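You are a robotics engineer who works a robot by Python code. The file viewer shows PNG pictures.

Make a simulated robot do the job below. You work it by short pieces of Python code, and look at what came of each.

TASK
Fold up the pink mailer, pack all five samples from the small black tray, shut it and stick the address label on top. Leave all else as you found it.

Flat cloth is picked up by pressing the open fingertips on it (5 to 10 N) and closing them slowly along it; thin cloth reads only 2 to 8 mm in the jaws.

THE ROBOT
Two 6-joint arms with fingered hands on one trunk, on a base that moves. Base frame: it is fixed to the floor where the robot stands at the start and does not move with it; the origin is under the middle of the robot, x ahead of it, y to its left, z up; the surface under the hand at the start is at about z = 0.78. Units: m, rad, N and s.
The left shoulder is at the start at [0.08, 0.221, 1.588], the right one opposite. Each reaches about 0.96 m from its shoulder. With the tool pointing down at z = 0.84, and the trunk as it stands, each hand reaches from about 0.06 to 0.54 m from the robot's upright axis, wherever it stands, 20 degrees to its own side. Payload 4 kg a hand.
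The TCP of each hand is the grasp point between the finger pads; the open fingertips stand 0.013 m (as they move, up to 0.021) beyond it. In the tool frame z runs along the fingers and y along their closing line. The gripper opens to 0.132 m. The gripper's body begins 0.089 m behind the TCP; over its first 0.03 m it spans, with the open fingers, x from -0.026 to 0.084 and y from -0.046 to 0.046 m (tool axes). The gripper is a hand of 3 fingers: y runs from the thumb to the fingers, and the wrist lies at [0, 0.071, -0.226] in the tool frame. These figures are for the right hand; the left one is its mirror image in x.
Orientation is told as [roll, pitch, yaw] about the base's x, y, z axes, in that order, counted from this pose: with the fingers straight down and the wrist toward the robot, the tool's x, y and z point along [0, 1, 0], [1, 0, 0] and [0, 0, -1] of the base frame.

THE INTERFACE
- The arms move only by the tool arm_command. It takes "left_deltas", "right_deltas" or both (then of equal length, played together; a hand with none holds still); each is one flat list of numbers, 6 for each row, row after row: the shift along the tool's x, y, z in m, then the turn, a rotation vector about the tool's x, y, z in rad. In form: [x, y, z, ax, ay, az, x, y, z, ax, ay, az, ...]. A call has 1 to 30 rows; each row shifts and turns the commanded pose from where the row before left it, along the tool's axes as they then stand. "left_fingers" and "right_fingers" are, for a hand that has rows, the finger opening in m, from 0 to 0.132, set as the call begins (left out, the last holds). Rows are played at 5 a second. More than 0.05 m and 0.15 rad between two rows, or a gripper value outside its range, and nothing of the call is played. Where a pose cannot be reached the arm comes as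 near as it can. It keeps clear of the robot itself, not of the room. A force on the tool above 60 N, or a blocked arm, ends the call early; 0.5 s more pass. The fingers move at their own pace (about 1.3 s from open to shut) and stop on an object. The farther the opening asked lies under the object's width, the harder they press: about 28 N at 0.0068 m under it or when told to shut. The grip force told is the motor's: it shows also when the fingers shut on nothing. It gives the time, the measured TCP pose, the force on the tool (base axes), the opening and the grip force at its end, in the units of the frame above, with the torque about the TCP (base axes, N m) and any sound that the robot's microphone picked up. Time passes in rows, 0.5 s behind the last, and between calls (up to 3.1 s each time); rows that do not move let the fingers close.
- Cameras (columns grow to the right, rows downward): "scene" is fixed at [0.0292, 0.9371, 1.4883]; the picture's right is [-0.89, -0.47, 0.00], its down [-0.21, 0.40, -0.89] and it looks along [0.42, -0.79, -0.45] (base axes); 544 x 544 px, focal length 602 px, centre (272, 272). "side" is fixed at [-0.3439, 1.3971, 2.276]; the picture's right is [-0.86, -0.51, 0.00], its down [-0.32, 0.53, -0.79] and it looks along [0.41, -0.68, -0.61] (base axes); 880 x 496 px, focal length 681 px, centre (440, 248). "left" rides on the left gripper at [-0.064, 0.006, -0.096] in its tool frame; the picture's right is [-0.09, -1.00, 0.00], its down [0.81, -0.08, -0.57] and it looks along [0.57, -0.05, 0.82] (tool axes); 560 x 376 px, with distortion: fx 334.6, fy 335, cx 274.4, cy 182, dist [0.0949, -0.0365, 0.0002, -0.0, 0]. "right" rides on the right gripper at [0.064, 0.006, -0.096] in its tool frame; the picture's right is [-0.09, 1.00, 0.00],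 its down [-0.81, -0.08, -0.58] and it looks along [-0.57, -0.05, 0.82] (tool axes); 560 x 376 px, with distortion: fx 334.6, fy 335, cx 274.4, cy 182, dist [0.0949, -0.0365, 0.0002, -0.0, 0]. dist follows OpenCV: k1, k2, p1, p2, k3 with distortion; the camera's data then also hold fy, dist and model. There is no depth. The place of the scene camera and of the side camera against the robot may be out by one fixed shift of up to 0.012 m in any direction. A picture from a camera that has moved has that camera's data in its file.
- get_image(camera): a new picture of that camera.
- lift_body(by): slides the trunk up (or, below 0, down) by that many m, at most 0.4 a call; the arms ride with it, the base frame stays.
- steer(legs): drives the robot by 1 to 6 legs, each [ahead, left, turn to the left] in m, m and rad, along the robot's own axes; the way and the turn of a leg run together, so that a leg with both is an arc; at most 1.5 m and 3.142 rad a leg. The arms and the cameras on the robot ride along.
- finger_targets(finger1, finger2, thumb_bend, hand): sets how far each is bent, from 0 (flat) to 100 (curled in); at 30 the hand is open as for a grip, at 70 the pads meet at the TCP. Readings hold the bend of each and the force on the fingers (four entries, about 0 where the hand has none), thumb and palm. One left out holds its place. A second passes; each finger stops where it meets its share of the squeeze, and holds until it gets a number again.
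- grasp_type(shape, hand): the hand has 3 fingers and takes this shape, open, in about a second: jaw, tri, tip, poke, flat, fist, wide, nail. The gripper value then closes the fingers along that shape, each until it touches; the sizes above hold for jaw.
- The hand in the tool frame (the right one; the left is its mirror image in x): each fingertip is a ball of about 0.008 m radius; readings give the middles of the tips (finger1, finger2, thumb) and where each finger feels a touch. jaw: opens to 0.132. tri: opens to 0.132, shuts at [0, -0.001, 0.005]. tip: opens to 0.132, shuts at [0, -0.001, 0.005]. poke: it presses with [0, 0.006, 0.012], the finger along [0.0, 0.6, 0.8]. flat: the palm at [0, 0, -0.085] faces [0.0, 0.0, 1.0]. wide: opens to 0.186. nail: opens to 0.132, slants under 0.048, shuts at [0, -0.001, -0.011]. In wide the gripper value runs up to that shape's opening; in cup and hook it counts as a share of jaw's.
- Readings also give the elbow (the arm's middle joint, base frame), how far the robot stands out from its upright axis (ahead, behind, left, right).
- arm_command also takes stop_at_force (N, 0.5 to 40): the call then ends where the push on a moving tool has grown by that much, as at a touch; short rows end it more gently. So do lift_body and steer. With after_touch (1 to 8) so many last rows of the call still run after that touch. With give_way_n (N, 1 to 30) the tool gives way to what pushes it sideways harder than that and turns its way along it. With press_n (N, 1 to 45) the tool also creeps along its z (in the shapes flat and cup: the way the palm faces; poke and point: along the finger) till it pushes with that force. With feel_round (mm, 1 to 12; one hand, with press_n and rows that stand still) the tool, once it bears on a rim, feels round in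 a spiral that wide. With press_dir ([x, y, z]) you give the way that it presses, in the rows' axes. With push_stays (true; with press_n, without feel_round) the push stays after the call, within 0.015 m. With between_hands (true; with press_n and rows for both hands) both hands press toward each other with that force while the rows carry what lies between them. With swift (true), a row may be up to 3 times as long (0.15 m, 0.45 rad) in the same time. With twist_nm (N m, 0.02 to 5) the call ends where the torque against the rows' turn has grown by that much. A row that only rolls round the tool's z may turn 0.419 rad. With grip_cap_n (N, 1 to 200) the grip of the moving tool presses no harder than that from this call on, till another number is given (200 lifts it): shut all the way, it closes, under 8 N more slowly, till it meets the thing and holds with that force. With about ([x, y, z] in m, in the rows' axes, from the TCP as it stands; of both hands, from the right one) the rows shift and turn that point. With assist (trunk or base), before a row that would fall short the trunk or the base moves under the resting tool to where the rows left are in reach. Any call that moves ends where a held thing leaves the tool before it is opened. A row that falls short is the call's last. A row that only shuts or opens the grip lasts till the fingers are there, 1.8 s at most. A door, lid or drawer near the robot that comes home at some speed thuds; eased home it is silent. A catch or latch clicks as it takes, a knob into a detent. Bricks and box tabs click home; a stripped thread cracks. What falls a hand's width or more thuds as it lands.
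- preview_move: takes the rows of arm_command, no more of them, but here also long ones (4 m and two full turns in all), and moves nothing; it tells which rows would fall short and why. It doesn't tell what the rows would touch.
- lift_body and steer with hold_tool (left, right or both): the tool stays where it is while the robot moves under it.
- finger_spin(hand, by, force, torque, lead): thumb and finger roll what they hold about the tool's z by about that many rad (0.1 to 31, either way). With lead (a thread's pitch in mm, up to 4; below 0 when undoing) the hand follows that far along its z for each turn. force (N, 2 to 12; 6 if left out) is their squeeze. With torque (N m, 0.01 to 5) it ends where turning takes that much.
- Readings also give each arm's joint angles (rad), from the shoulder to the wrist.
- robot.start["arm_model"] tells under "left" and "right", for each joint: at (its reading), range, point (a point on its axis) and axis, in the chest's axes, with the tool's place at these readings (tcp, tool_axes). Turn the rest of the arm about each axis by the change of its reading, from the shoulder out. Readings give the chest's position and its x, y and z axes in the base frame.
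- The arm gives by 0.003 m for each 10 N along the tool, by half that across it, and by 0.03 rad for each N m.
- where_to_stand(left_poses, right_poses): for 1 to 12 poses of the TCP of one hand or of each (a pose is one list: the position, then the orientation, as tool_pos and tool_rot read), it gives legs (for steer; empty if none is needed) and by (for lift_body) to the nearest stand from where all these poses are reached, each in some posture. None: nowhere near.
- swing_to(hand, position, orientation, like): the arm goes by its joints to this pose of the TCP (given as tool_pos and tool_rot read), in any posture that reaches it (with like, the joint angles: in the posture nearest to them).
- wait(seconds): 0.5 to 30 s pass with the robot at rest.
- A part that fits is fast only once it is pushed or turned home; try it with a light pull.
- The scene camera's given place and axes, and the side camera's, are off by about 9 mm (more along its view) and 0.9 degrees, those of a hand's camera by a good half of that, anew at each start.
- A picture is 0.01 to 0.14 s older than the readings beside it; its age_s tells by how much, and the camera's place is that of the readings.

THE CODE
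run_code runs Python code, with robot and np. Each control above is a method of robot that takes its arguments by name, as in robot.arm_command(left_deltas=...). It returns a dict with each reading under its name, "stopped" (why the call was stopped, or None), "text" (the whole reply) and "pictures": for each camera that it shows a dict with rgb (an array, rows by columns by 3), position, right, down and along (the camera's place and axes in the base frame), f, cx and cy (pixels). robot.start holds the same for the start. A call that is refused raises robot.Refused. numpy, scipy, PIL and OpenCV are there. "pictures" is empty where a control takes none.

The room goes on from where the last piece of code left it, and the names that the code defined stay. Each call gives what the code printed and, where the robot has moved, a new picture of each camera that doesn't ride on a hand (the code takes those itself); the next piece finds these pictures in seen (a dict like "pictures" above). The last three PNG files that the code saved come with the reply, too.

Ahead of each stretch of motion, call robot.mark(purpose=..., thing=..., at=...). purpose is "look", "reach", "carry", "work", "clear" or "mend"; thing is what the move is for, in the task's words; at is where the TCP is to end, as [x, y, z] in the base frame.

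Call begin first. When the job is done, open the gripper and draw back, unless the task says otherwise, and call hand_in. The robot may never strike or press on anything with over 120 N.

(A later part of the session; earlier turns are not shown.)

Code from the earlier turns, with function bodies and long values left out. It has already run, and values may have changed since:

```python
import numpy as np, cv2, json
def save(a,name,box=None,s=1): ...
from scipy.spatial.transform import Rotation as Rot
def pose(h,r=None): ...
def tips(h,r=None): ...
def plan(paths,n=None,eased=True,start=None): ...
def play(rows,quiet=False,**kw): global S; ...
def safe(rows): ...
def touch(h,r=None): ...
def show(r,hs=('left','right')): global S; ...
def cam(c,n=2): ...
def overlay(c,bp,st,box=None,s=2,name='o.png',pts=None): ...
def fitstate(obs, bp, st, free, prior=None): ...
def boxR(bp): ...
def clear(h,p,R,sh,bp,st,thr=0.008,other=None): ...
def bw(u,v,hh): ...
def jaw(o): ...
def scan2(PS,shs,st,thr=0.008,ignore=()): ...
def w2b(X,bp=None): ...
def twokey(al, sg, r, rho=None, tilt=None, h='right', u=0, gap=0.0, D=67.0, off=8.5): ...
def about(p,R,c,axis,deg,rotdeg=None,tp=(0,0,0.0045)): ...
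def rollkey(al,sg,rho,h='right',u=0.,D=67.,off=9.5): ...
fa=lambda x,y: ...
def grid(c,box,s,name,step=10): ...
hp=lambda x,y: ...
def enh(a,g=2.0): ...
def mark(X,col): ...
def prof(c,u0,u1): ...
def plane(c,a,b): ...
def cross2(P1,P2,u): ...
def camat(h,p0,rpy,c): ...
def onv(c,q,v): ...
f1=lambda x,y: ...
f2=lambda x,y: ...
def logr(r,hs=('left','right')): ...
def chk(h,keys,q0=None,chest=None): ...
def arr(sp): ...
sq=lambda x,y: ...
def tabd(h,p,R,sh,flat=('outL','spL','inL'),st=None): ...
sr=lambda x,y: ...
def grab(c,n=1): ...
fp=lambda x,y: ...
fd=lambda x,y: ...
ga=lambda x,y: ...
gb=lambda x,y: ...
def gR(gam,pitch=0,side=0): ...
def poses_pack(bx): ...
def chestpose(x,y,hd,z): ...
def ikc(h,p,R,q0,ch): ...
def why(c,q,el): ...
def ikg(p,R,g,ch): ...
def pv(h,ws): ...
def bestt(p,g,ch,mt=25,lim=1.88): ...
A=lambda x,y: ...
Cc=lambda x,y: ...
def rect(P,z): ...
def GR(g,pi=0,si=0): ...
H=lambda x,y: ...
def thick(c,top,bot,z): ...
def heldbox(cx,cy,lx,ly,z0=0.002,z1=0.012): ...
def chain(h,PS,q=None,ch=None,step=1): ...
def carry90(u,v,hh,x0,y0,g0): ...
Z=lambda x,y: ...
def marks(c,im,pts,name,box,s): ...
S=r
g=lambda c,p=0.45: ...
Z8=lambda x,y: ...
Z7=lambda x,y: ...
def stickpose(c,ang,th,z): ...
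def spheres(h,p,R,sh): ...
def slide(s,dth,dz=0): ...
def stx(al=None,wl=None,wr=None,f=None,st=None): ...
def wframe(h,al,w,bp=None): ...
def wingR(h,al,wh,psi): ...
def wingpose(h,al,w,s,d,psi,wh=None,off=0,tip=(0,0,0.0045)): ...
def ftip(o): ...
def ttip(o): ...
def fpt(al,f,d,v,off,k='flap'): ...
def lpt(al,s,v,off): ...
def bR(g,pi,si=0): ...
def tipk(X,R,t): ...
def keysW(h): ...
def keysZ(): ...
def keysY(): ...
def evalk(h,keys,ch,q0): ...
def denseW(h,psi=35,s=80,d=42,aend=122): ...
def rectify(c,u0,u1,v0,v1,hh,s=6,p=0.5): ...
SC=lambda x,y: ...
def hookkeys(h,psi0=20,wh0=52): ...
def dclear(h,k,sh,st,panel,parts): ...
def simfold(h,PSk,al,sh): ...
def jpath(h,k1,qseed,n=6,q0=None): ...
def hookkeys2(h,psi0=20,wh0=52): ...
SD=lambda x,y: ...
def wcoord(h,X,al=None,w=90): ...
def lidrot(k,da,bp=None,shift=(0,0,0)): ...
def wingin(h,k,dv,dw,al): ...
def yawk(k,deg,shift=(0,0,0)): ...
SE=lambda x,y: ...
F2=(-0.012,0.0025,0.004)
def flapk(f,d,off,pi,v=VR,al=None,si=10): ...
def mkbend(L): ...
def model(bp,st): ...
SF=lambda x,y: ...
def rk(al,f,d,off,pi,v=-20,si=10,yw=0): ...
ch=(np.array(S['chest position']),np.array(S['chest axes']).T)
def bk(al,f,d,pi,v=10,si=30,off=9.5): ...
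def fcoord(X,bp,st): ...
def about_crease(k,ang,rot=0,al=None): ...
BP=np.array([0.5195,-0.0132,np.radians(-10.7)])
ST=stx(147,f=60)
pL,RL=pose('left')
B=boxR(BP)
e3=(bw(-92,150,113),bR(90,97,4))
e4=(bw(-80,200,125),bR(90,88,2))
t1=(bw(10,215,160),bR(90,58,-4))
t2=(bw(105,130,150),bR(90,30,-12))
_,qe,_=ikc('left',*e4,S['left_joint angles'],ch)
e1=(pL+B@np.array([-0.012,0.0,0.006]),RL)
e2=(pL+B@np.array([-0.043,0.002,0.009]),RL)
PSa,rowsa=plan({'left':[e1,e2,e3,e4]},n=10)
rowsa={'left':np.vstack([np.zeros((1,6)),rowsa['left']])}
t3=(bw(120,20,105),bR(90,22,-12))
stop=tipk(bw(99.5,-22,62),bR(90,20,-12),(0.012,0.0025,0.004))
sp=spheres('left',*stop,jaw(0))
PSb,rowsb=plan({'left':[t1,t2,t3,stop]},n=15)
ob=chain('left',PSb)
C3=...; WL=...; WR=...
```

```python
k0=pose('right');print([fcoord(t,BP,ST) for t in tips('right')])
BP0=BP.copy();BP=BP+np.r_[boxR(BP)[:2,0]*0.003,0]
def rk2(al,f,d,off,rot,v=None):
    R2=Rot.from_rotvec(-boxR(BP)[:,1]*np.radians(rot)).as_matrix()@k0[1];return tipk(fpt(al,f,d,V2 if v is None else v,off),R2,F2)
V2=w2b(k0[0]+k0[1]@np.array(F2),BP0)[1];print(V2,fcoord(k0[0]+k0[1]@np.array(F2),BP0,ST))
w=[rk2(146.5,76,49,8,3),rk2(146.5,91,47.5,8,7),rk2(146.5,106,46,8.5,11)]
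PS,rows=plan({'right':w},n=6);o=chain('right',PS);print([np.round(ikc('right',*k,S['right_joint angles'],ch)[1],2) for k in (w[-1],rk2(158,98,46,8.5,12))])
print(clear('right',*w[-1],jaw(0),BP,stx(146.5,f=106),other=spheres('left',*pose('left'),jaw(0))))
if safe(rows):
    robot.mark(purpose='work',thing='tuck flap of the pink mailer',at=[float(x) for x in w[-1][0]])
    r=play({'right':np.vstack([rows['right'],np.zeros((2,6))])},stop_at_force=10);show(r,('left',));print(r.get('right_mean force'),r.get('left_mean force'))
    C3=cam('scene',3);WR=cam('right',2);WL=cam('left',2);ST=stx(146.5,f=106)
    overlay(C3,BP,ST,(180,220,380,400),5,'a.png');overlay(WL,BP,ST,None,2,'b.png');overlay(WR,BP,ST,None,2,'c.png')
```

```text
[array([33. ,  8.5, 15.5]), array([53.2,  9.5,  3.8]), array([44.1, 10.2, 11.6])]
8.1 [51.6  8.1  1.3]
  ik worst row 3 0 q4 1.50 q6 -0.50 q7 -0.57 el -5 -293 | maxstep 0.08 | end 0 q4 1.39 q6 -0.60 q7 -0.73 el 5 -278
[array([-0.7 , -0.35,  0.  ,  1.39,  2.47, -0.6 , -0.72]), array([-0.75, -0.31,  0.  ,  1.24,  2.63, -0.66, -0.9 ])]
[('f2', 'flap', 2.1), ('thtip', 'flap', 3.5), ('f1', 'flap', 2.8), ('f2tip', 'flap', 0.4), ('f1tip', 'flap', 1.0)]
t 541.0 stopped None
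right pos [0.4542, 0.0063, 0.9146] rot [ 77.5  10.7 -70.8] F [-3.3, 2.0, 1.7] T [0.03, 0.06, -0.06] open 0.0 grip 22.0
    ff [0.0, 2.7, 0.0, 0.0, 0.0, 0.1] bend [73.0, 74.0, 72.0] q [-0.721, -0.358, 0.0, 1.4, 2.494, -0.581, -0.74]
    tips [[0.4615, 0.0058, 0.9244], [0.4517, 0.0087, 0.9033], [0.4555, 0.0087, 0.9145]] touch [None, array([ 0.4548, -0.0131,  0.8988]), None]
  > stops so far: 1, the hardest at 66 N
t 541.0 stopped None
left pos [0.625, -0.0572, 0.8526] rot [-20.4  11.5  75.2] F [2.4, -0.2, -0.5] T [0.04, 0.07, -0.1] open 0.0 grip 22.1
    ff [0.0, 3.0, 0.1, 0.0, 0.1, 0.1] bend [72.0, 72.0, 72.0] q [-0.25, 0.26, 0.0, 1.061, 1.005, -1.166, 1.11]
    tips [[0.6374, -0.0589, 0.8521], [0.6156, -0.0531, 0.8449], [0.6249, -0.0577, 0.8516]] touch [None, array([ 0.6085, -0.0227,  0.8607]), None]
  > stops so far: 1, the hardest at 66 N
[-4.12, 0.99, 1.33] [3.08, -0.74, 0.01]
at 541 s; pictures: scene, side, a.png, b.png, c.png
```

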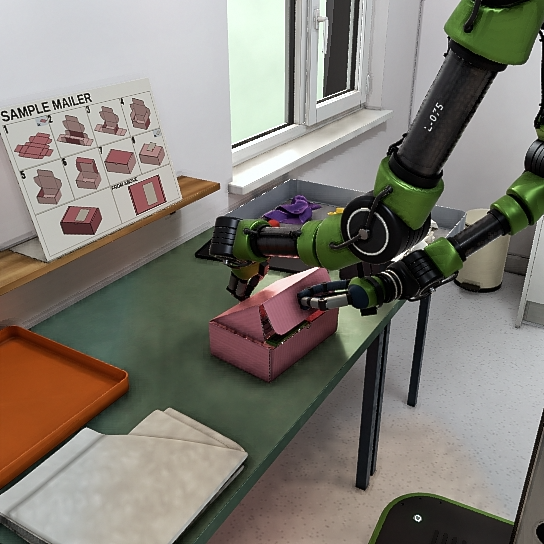

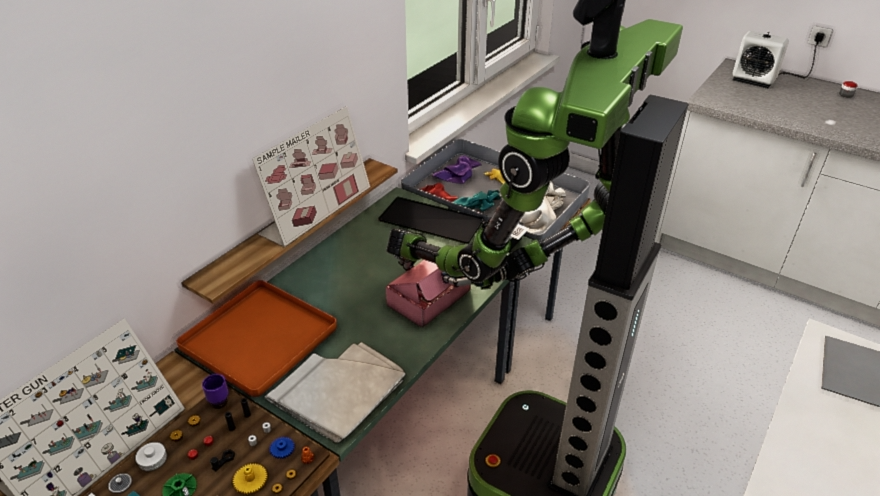

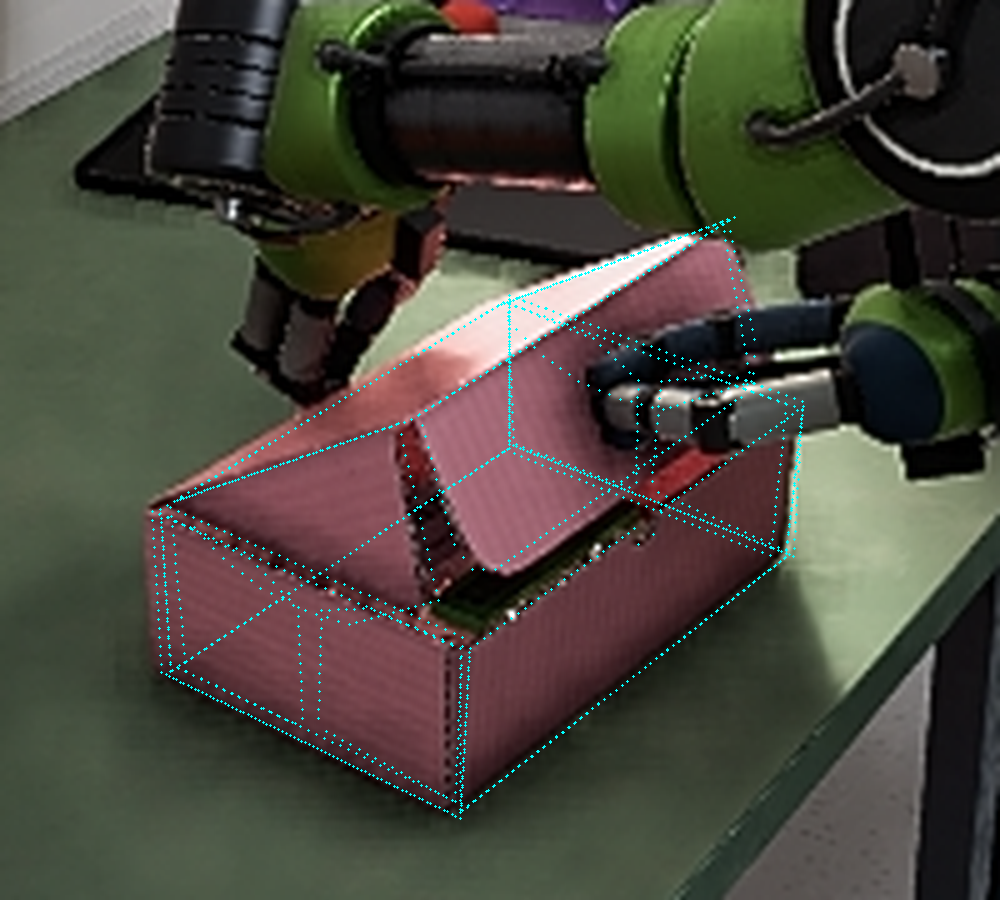

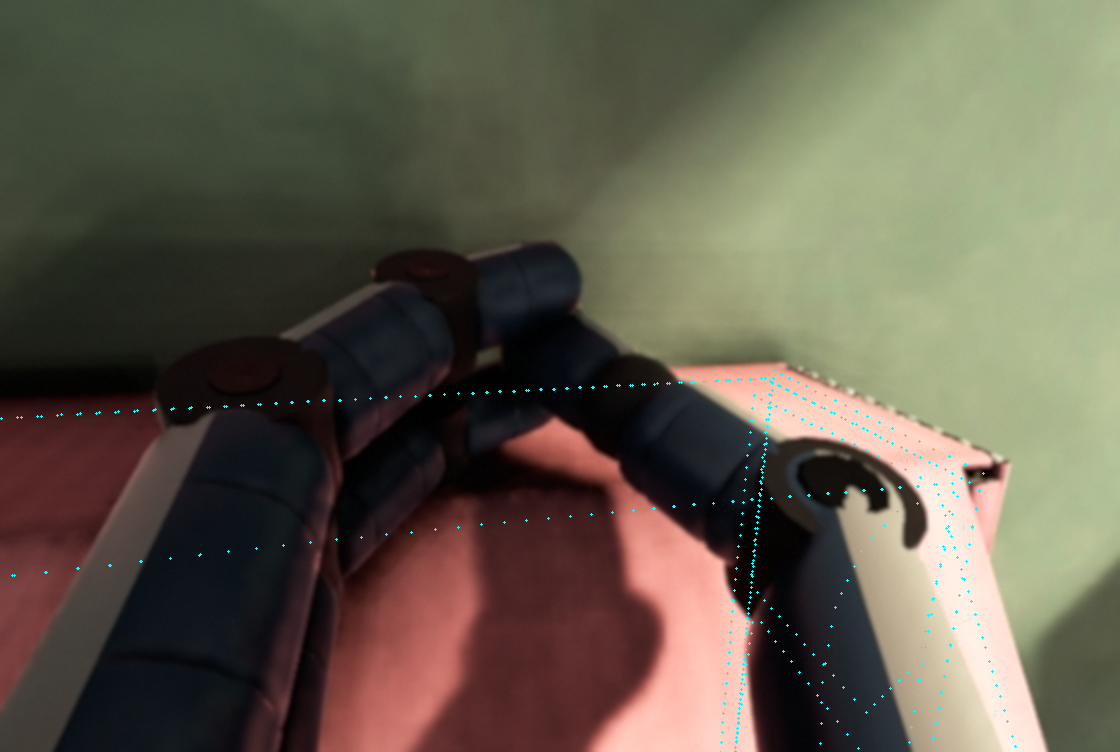

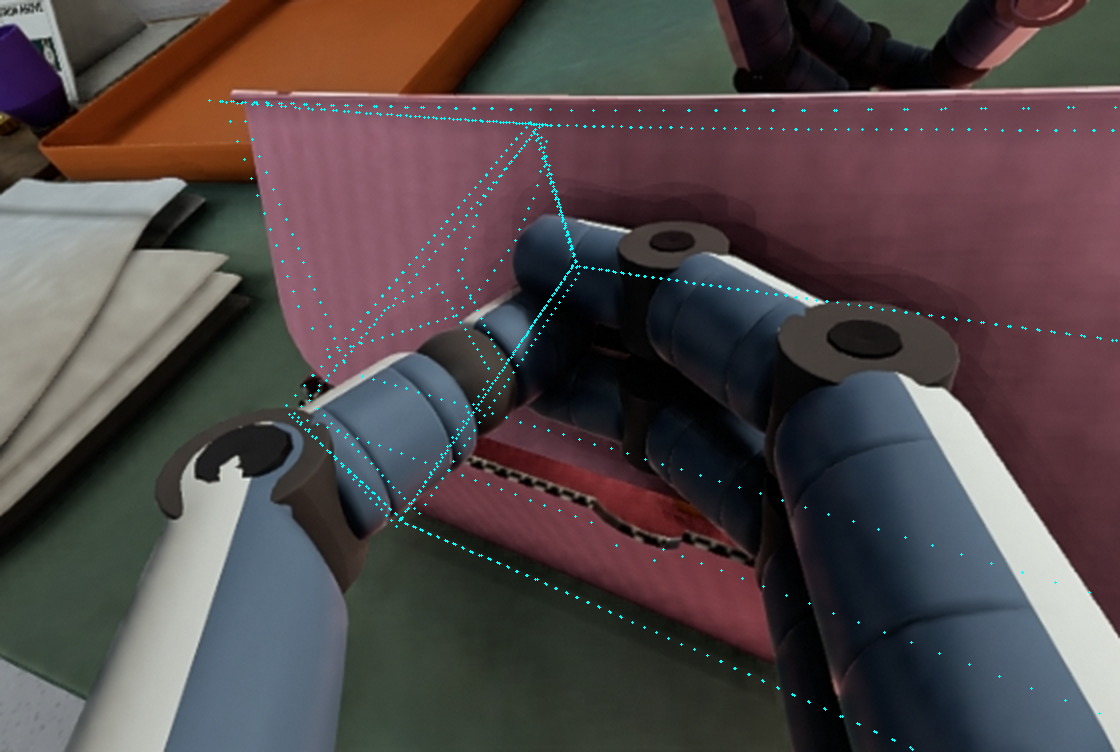

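```python
SG=lambda x,y:(180+x/5-0.5,220+y/5-0.5)
save(C3['rgb'],'a.png',(180,220,380,400),5);save(enh(WR['rgb'],1.5),'c.png',None,2)
obs=[(C3,('outL',79.5,198),SG(147,510)),(C3,('outL',79.5,119),SG(153,668)),(C3,('outL',-79.5,119),SG(451,812)),(C3,('outR',-79.5,-119),SG(786,556)),
(C3,('flap',306.5,103),SG(416,420)),(C3,('flap',379,85),SG(506,573)),
(WR,('lid',306.5,108,-1.5),H(231,91)),(WR,('flap',373,97,-1.5),H(311,371)),(WR,('flap',360,103,-1.5),H(289,331)),(WR,('front',-155.7,9),H(592,501)),(WR,('front',-155.7,-9),H(686,537)),
(WL,('outR',79.5,-119),H(787,367)),(WL,('outR',79.5,-198),H(1004,462))]
st0=stx(146,90,90,98)
bp2,st2=fitstate(obs,BP,st0,['x','y','yaw','lid','flap','front','back'])
print(st2['lid']+st2['back'])
overlay(WR,bp2,st2,None,2,'b.png')
_,pt=model(bp2,st2);print('tip',w2b(pt('flap',379,0,-1.5),bp2),'wall top',w2b(pt('front',-155.7,0,1.5),bp2))
print([fcoord(t,bp2,st2) for t in tips('right')],fcoord(touch('right')[1],bp2,st2),[w2b(t,bp2) for t in tips('right')],w2b(touch('left')[1],bp2))
```

```text
bp [ 0.5265 -0.0171] -11.81 {'back': np.float64(90.6), 'lid': np.float64(57.3), 'wingL': 90, 'ebL': 90, 'flap': np.float64(95.8), 'ebR': 90.0, 'front': np.float64(86.6), 'efL': 90, 'efR': 90.0, 'outR': 90, 'spR': 90, 'inR': 90, 'tip': 0.0, 'outL': 90, 'spL': 90, 'inL': 90, 'wingR': 90, 'roll': 0.0, 'dz': 0.0} res [0.5, -1.2, 1.2, -0.6, 0.0, 0.2, 1.4, 0.1, 0.5, -0.0, 1.7, 0.5, 0.1, 4.7, -0.5, -1.2, -1.2, -5.1, 6.4, 2.9, -4.7, -1.8, 0.2, -1.2, -0.5, 0.4]
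147.89847079652117
tip [-84.8   0.   95.6] wall top [-80.1   0.   79.7]
[array([21.4,  9.1,  8.3]), array([44.9, 10. ,  8.2]), array([33.2, 10.7,  9.7])] [ 45.6 -10.8  -0.6] [array([-68.3,   9.1, 144.4]), array([-78.5,  10. , 123.3]), array([-74.8,  10.7, 134.5])] [81.4 11.3 80.7]
at 541 s; pictures: a.png, c.png, b.png
```

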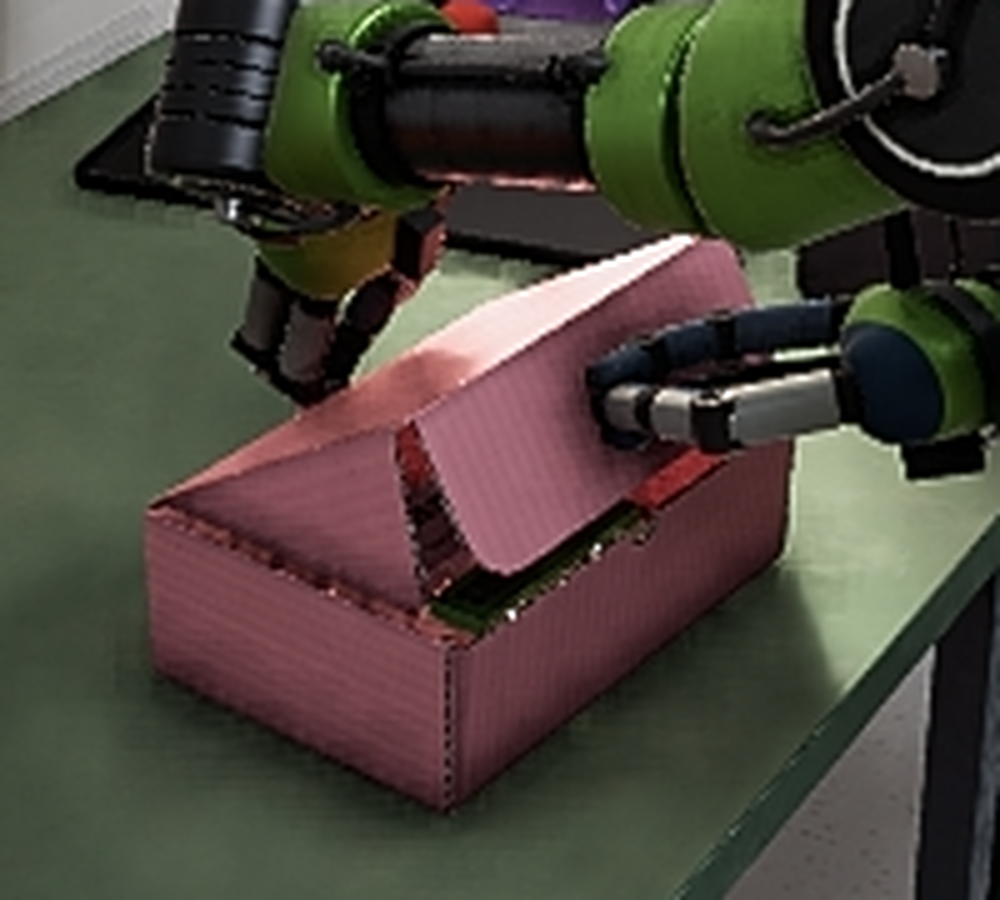

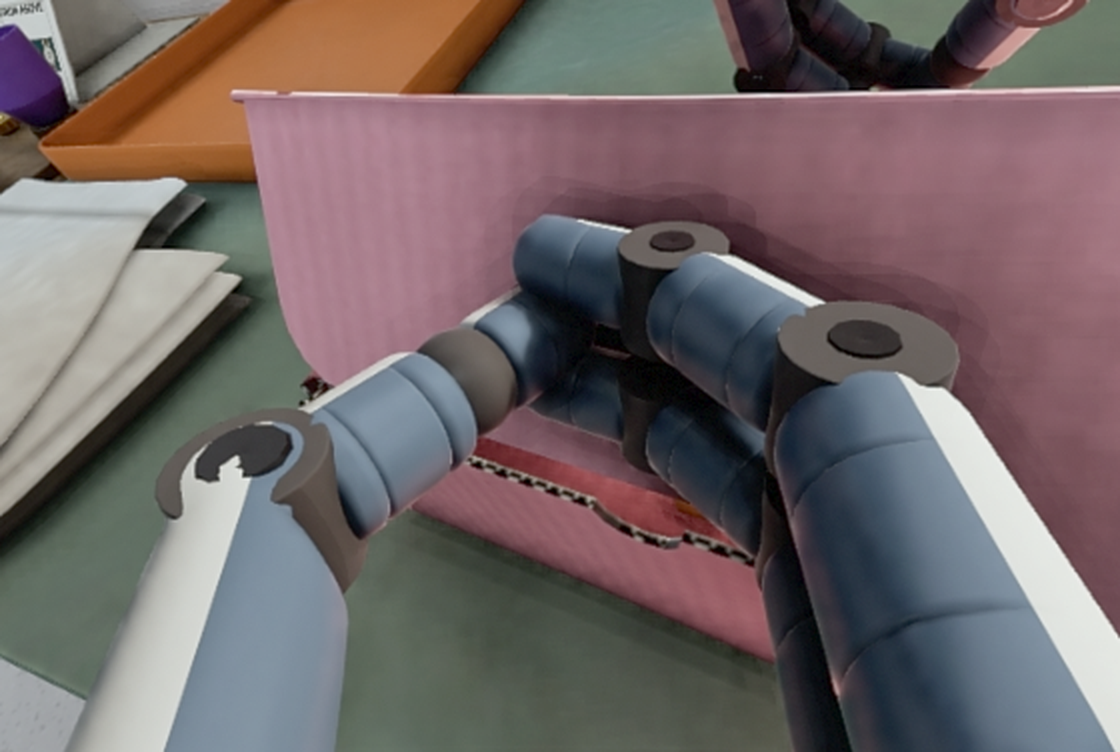

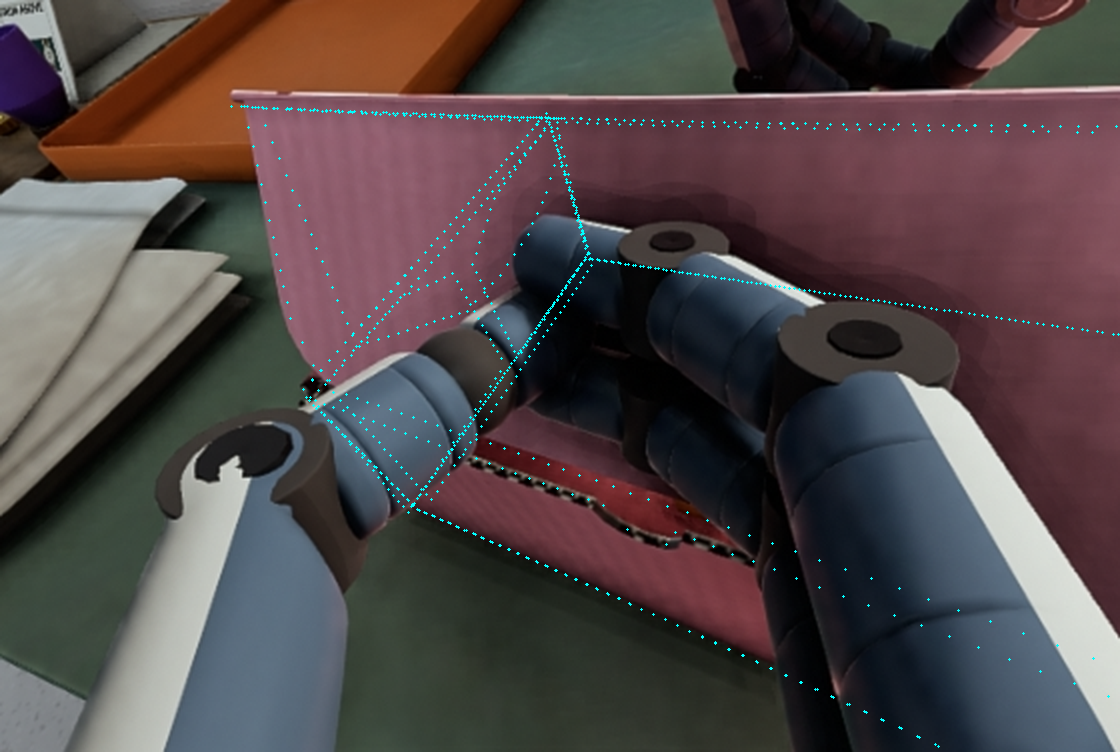

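```python
BP=bp2.copy();ST=stx(147,f=97.2,st=st2)
def Tflap(al,f):
    _,pt=model(BP,stx(al,f=f));O=pt('flap',306.5,0);T=np.eye(4);T[:3,3]=O
    T[:3,:3]=np.stack([(pt('flap',*a)-O)*1000 for a in((307.5,0,0),(306.5,1,0),(306.5,0,1))],1);return T
k0=pose('right');T0=Tflap(147,97.2);print([fcoord(t,BP,ST) for t in tips('right')])
def ride(al,f,extra=0,k=None,Tr=None):
    k=k or k0;D=Tflap(al,f)@np.linalg.inv(T0 if Tr is None else Tr);R=D[:3,:3]@k[1];t=D[:3,:3]@(k[0]+k[1]@np.array(F2))+D[:3,3]
    return tipk(t,Rot.from_rotvec(-boxR(BP)[:,1]*np.radians(extra)).as_matrix()@R,F2)
w=[ride(148,102.5,1.5),ride(150.5,104.5,2.5)]
for a,f in((148,102.5),(150.5,104.5),(153.5,103),(159,99)):
    k=ride(a,f,2.5);c,q,el=ikc('right',*k,S['right_joint angles'],ch);_,pt=model(BP,stx(a,f=f))
    print(a,f,w2b(k[0]+k[1]@np.array(F2)),'tip',w2b(pt('flap',379,0,-1.5)),np.round(q,2),[x for x in clear('right',*k,jaw(0),BP,stx(a,f=f)) if x[1]!='flap'])
PS,rows=plan({'right':w},n=4)
if safe(rows):
    robot.mark(purpose='work',thing='tuck flap of the pink mailer',at=[float(x) for x in w[-1][0]])
    r=play({'right':np.vstack([rows['right'],np.zeros((2,6))])},stop_at_force=8);show(r,('left',));print(r.get('right_mean force'),r.get('left_mean force'))
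    C3=cam('scene',3);WR=cam('right',2);WL=cam('left',2);ST=stx(150.5,f=104.5)
    overlay(C3,BP,ST,(180,220,380,400),5,'a.png');overlay(WR,BP,ST,None,2,'b.png');save(enh(WR['rgb'],1.5),'c.png',None,2)
```

```text
[array([23.7,  9.1,  8.8]), array([47.1, 10. ,  8.8]), array([35.5, 10.7, 10.3])]
148 102.5 [-71.3   8.7 117.1] tip [-77.1  -0.   91.9] [-0.71 -0.3   0.    1.25  2.59 -0.7  -0.99] []
150.5 104.5 [-71.2   8.7 110.1] tip [-75.1  -0.   84.5] [-0.72 -0.26  0.    1.14  2.65 -0.78 -1.13] []
153.5 103 [-73.8   8.7 102.7] tip [-77.  -0.  77.] [-0.73 -0.24  0.    1.08  2.69 -0.82 -1.2 ] []
159 99 [-78.4   8.7  89.1] tip [-80.9  -0.   63.3] [-0.75 -0.19  0.    0.96  2.74 -0.89 -1.28] [('f2tip', 'front', 0.9), ('f2', 'front', -1.8)]
t 542.4 stopped None
right pos [0.4539, 0.0055, 0.9025] rot [ 88.8   3.7 -69.4] F [-3.1, 0.9, 2.9] T [0.01, 0.03, -0.05] open 0.0 grip 22.6
    ff [0.0, 1.6, 0.0, 0.0, 0.1, 0.1] bend [73.0, 74.0, 72.0] q [-0.742, -0.267, 0.0, 1.154, 2.683, -0.766, -1.159]
    tips [[0.4589, 0.0055, 0.9137], [0.454, 0.0074, 0.8909], [0.4552, 0.0079, 0.9026]] touch [None, array([ 0.4582, -0.0154,  0.887 ]), None]
  > stops so far: 1, the hardest at 66 N
t 542.4 stopped None
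left pos [0.625, -0.0573, 0.8526] rot [-20.4  11.5  75.2] F [3.6, -1.1, 0.7] T [0.0, 0.02, -0.06] open 0.0 grip 21.8
    ff [0.0, 2.9, 0.0, 0.0, 0.1, 0.1] bend [72.0, 72.0, 72.0] q [-0.25, 0.26, 0.0, 1.061, 1.005, -1.166, 1.11]
    tips [[0.6374, -0.059, 0.8521], [0.6156, -0.0532, 0.8449], [0.6249, -0.0578, 0.8516]] touch [None, array([ 0.6079, -0.0227,  0.8604]), None]
  > stops so far: 1, the hardest at 66 N
[-3.15, -0.44, 1.76] [3.04, -0.79, 0.25]
at 542 s; pictures: scene, side, a.png, b.png, c.png
```

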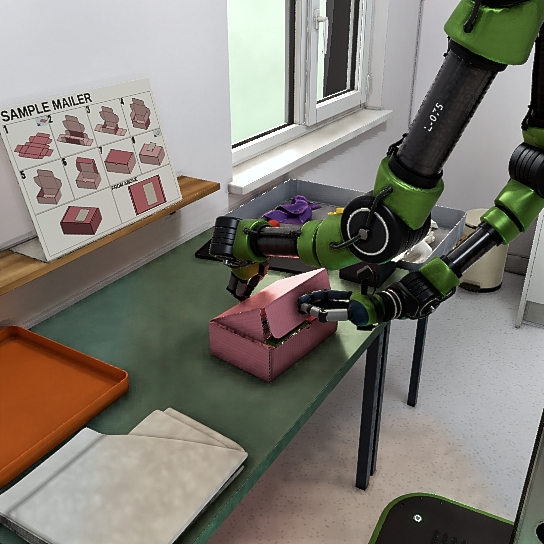

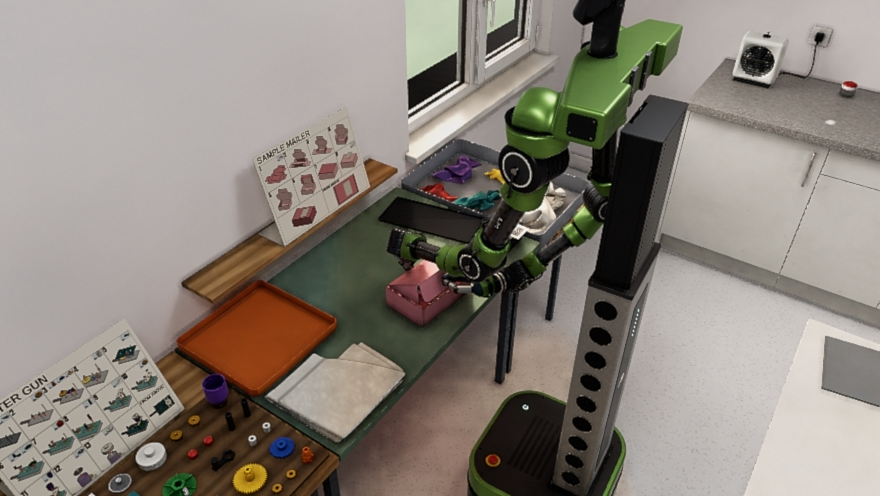

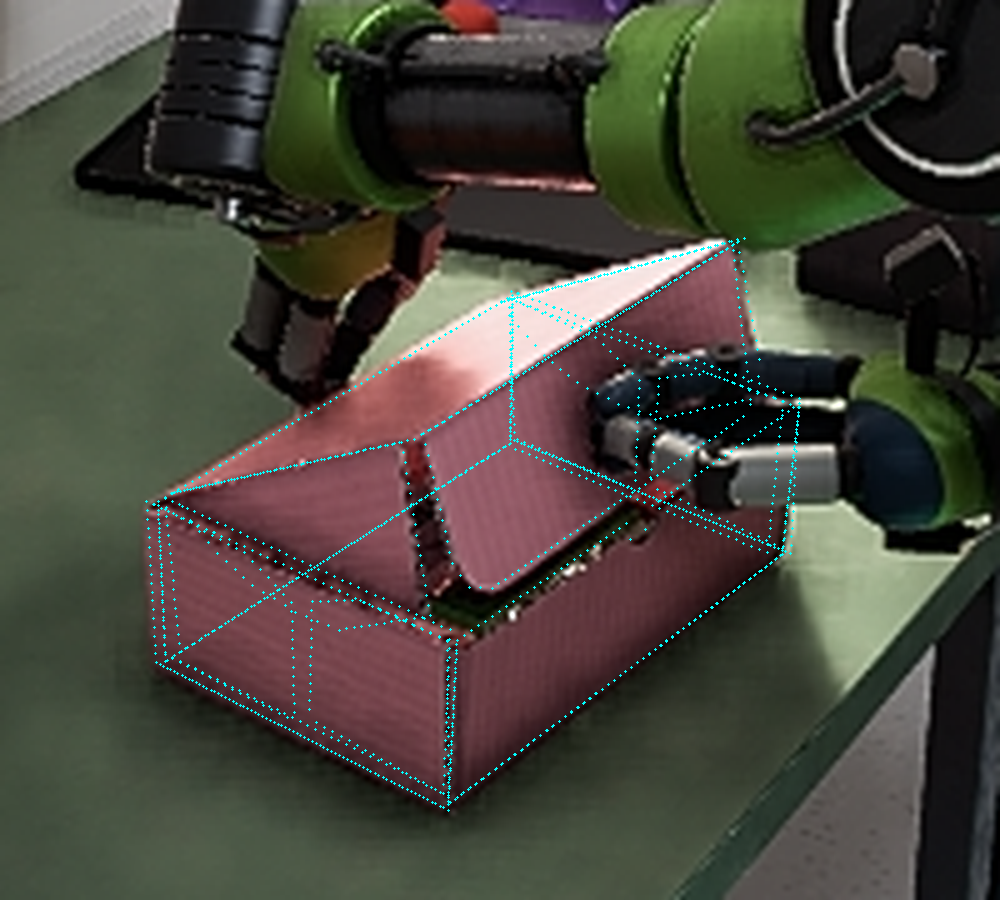

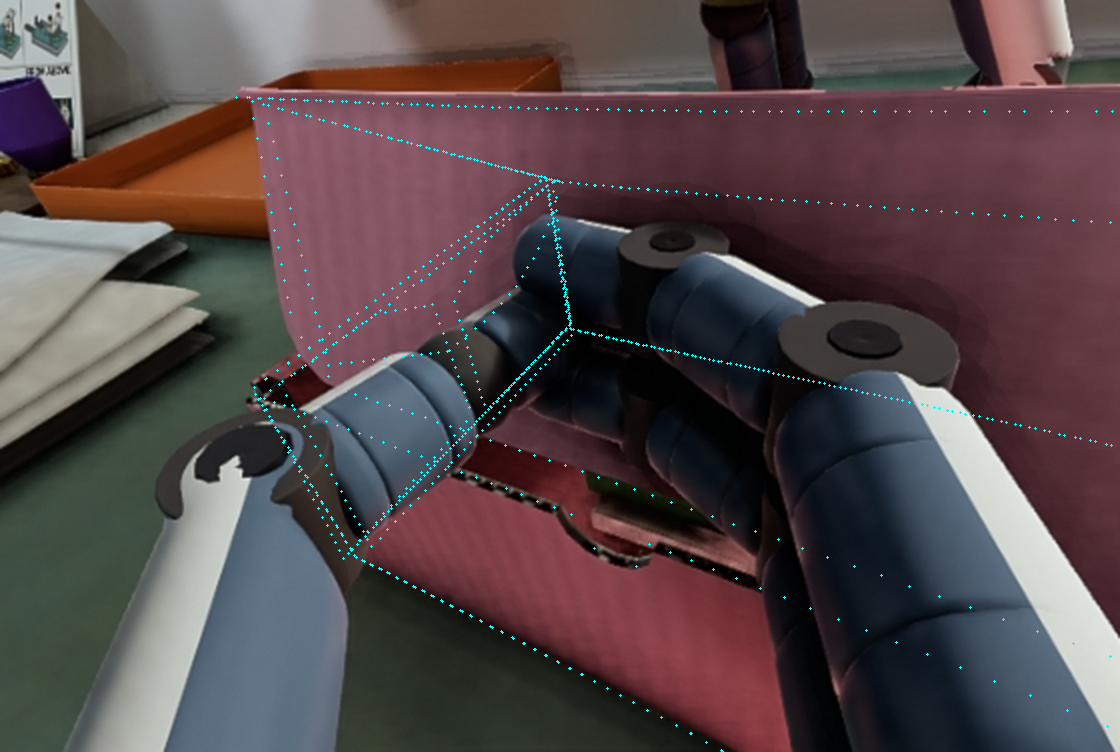

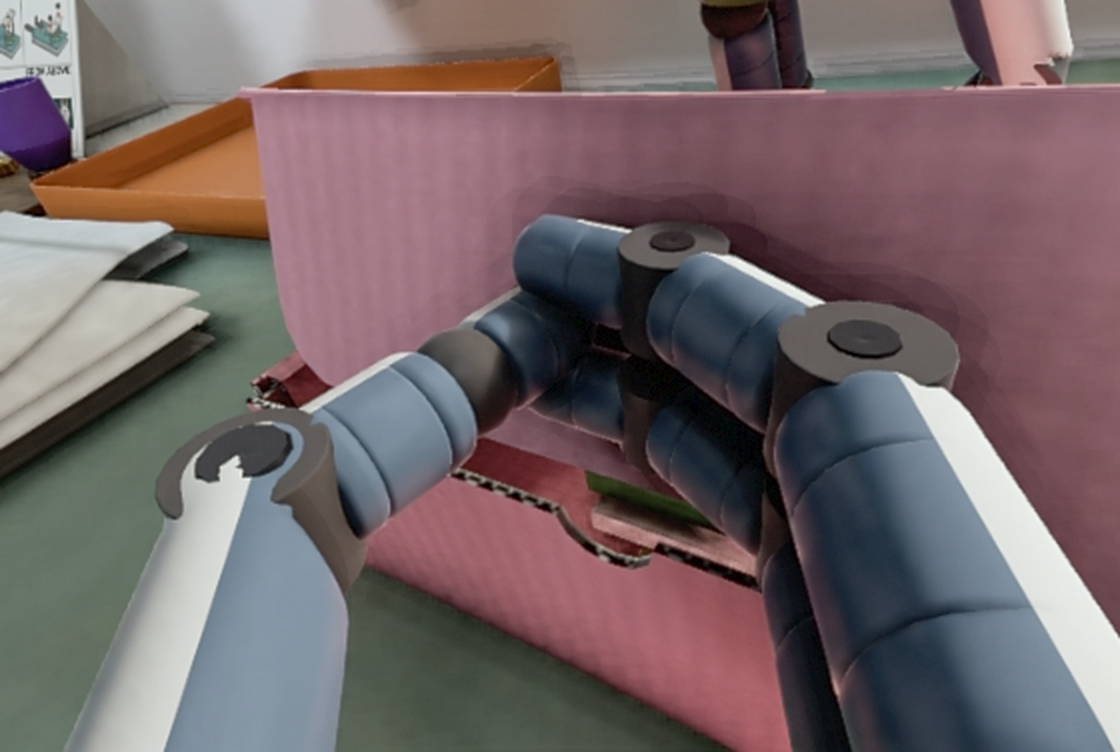

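```python
w=[ride(153.5,103.5,2.0),ride(157,101.5,1),ride(160,100,0)]
PS,rows=plan({'right':w},n=7,eased=False);chain('right',PS)
if safe(rows):
    robot.mark(purpose='work',thing='tuck flap of the pink mailer',at=[float(x) for x in w[-1][0]])
    r=play(rows,stop_at_force=6);show(r,('left',))
    C3=cam('scene',3);WR=cam('right',2);WL=cam('left',2);ST=stx(158,f=100.5)
    print([w2b(t) for t in tips('right')])
    overlay(C3,BP,ST,(180,220,380,400),5,'a.png');overlay(WR,BP,ST,None,2,'b.png');save(enh(WR['rgb'],1.5),'c.png',None,2)
```

```text
ik worst row 7 0 q4 0.95 q6 -0.89 q7 -1.28 el 52 -241 | maxstep 0.03 | end 0 q4 0.95 q6 -0.89 q7 -1.28 el 52 -241
t 544.3 stopped None
right pos [0.4484, 0.0086, 0.8788] rot [ 91.3   2.3 -69.2] F [-2.5, 0.2, 4.1] T [-0.07, 0.02, 0.02] open 0.0 grip 21.6
    ff [0.1, 3.8, 0.1, 0.0, 0.1, 0.0] bend [73.0, 74.0, 72.0] q [-0.773, -0.19, 0.0, 0.955, 2.773, -0.887, -1.302]
    tips [[0.4528, 0.0087, 0.8902], [0.4491, 0.0104, 0.8672], [0.4497, 0.011, 0.8789]] touch [None, array([ 0.4458, -0.0138,  0.8595]), None]
  > stops so far: 1, the hardest at 66 N
t 544.3 stopped None
left pos [0.6249, -0.0573, 0.8526] rot [-20.4  11.5  75.2] F [2.8, 0.4, 0.6] T [0.01, 0.06, -0.08] open 0.0 grip 22.6
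    ff [0.0, 2.8, 0.1, 0.1, 0.1, 0.0] bend [72.0, 72.0, 72.0] q [-0.25, 0.26, 0.0, 1.061, 1.005, -1.166, 1.11]
    tips [[0.6373, -0.059, 0.8521], [0.6155, -0.0532, 0.8449], [0.6248, -0.0578, 0.8516]] touch [None, array([ 0.6082, -0.0235,  0.8597]), None]
  > stops so far: 1, the hardest at 66 N
[array([-77.5,  10.1, 110.2]), array([-81.5,  11.1,  87.2]), array([-80.9,  11.8,  98.9])]
at 544 s; pictures: scene, side, a.png, b.png, c.png
```

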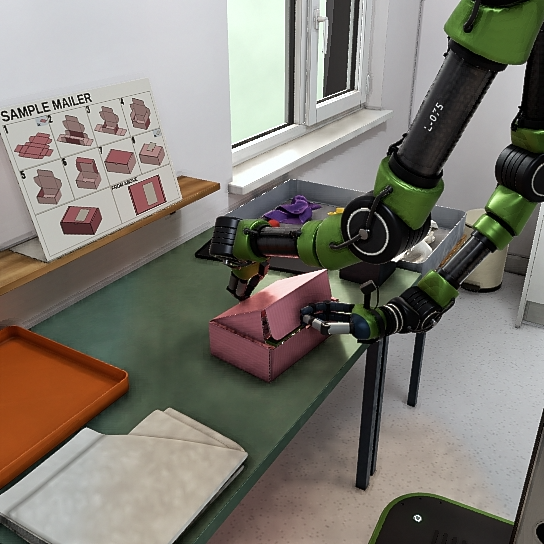

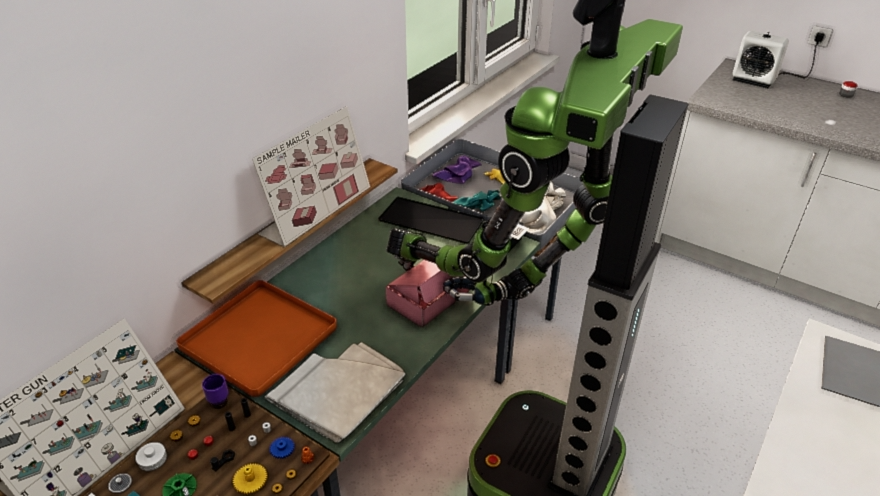

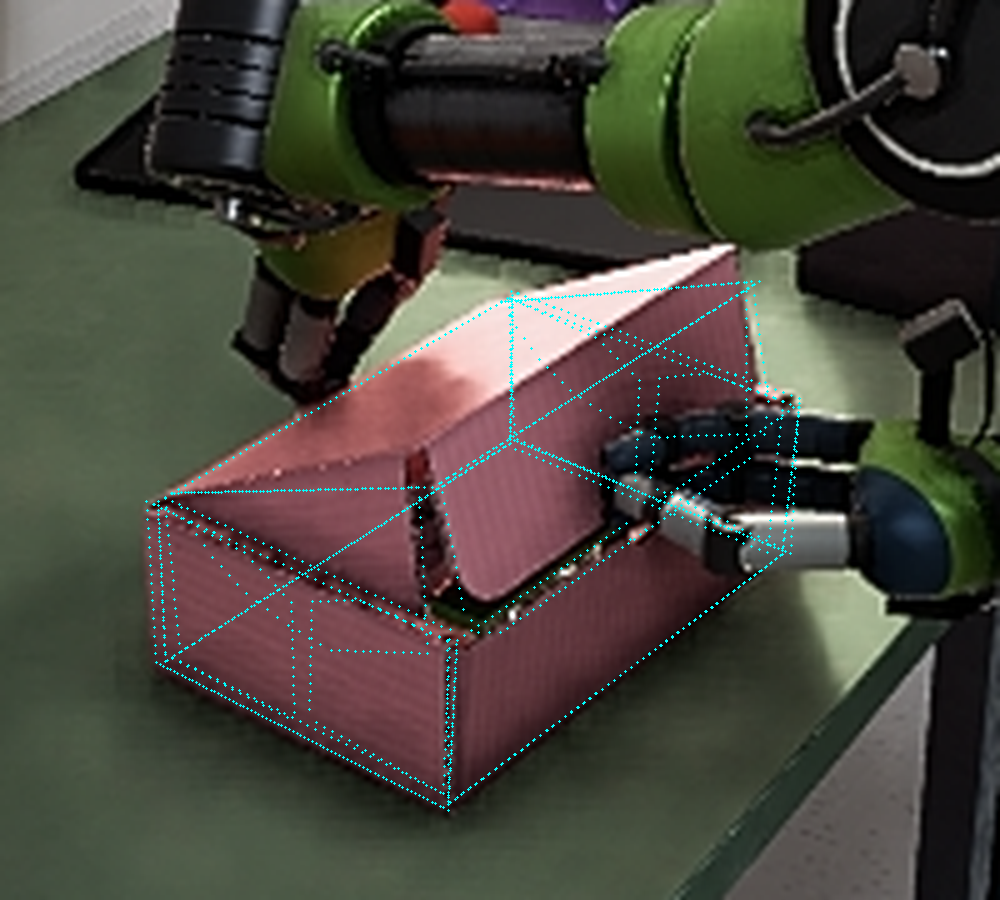

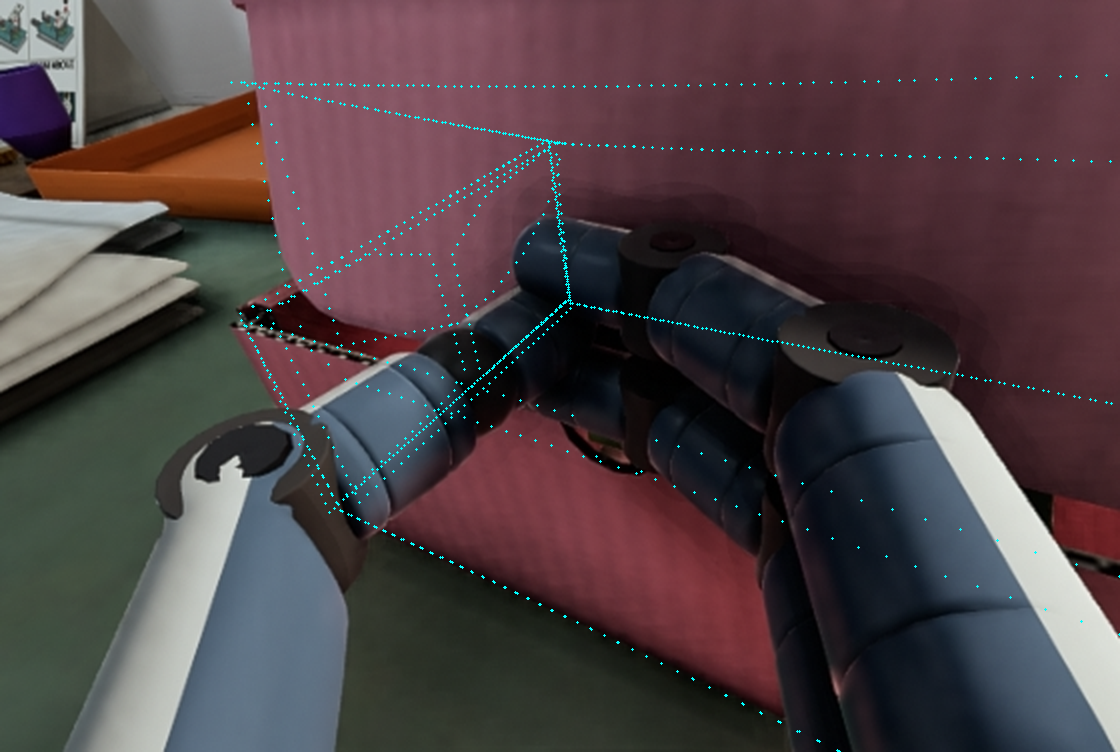

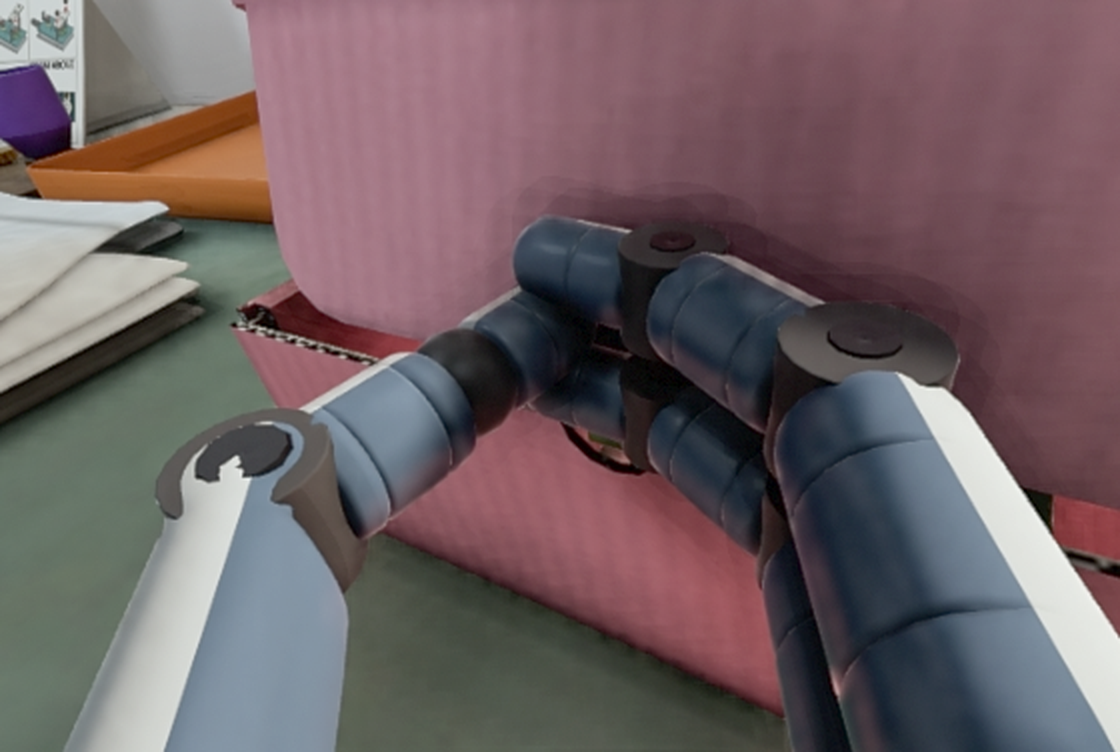

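```python
obs=[(C3,('outL',79.5,198),SG(147,510)),(C3,('outL',79.5,119),SG(153,668)),(C3,('outL',-79.5,119),SG(451,812)),
(C3,('flap',306.5,103),SG(424,447)),(C3,('flap',379,85),SG(493,600)),(C3,('lid',306.5,-108),SG(736,245)),
(WR,('lid',306.5,108,-1.5),H(233,1)),(WR,('flap',373,97,-1.5),H(316,305)),(WR,('flap',360,103,-1.5),H(290,275)),(WR,('front',-155.7,116),H(235,326))]
bp2,st2=fitstate(obs,BP,stx(152,f=102),['lid','flap','front'])
AL=st2['lid']+st2['back'];print(AL);ST=dict(st2)
_,pt=model(BP,ST);print('tip',w2b(pt('flap',379,0,-1.5)),'wall top',w2b(pt('front',-155.7,0,1.5)))
LF2=(0.012,0.0025,0.004)
def lk(al,s,off,v=25,pi=20,si=-12): return tipk(lpt(al,s,v,off),bR(90,pi,si),LF2)
pL,RL=pose('left');B=boxR(BP)
w=[(pL+B@np.array([0.006,0.003,0.03]),RL),lk(AL,45,32,v=5),lk(AL,110,26,v=22),lk(AL,122,13)]
PS,rows=plan({'left':w},n=9);chain('left',PS);scan2(PS,{'left':jaw(0),'right':jaw(0)},ST,thr=0.015)
for a in(163,181):
    k=lk(a,122,9);c,q,el=ikc('left',*k,S['left_joint angles'],ch);print(a,why(c,q,el),clear('left',*k,jaw(0),BP,stx(a,f=95),other=spheres('right',*pose('right'),jaw(0))))
```

```text
bp [ 0.5265 -0.0171] -11.81 {'back': np.float64(90.6), 'lid': np.float64(62.4), 'wingL': 90, 'ebL': 90, 'flap': np.float64(106.4), 'ebR': 90.0, 'front': np.float64(84.9), 'efL': 90, 'efR': 90.0, 'outR': 90, 'spR': 90, 'inR': 90, 'tip': 0.0, 'outL': 90, 'spL': 90, 'inL': 90, 'wingR': 90, 'roll': 0.0, 'dz': 0.0} res [0.5, -1.2, 1.2, -0.6, 0.0, 0.2, 1.7, 1.1, -0.6, 0.8, 3.3, 2.0, -1.1, 7.3, -1.6, -0.2, -0.8, -10.4, 0.0, 0.0]
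153.03877486285197
tip [-72.8  -0.   77.2] wall top [-82.5  -0.   79.5]
  ik worst row 8 0 q4 1.74 q6 -1.46 q7 1.32 el 81 221 | maxstep 0.13 | end 0 q4 1.75 q6 -1.46 q7 1.30 el 73 223
  near: {('l', 'th', 'back'): (13.9, 0), ('l', 'f2tip', 'back'): (9.1, 0), ('l', 'f2', 'back'): (0.6, 0), ('l', 'th', 'lid'): (13.9, 0), ('l', 'f2tip', 'lid'): (4.7, 9), ('l', 'f2', 'lid'): (0.6, 0)}
163 0 q4 1.70 q6 -1.42 q7 1.25 el 64 224 [('f2tip', 'lid', 0.8), ('f2', 'lid', 5.8)]
181 0 q4 1.60 q6 -1.36 q7 1.16 el 62 224 [('f2', 'lid', 7.0), ('f2tip', 'lid', 0.9), ('thtip', 'lid', 7.7), ('th', 'other', 15.8)]
at 544 s; pictures: none, as the robot has not moved
```

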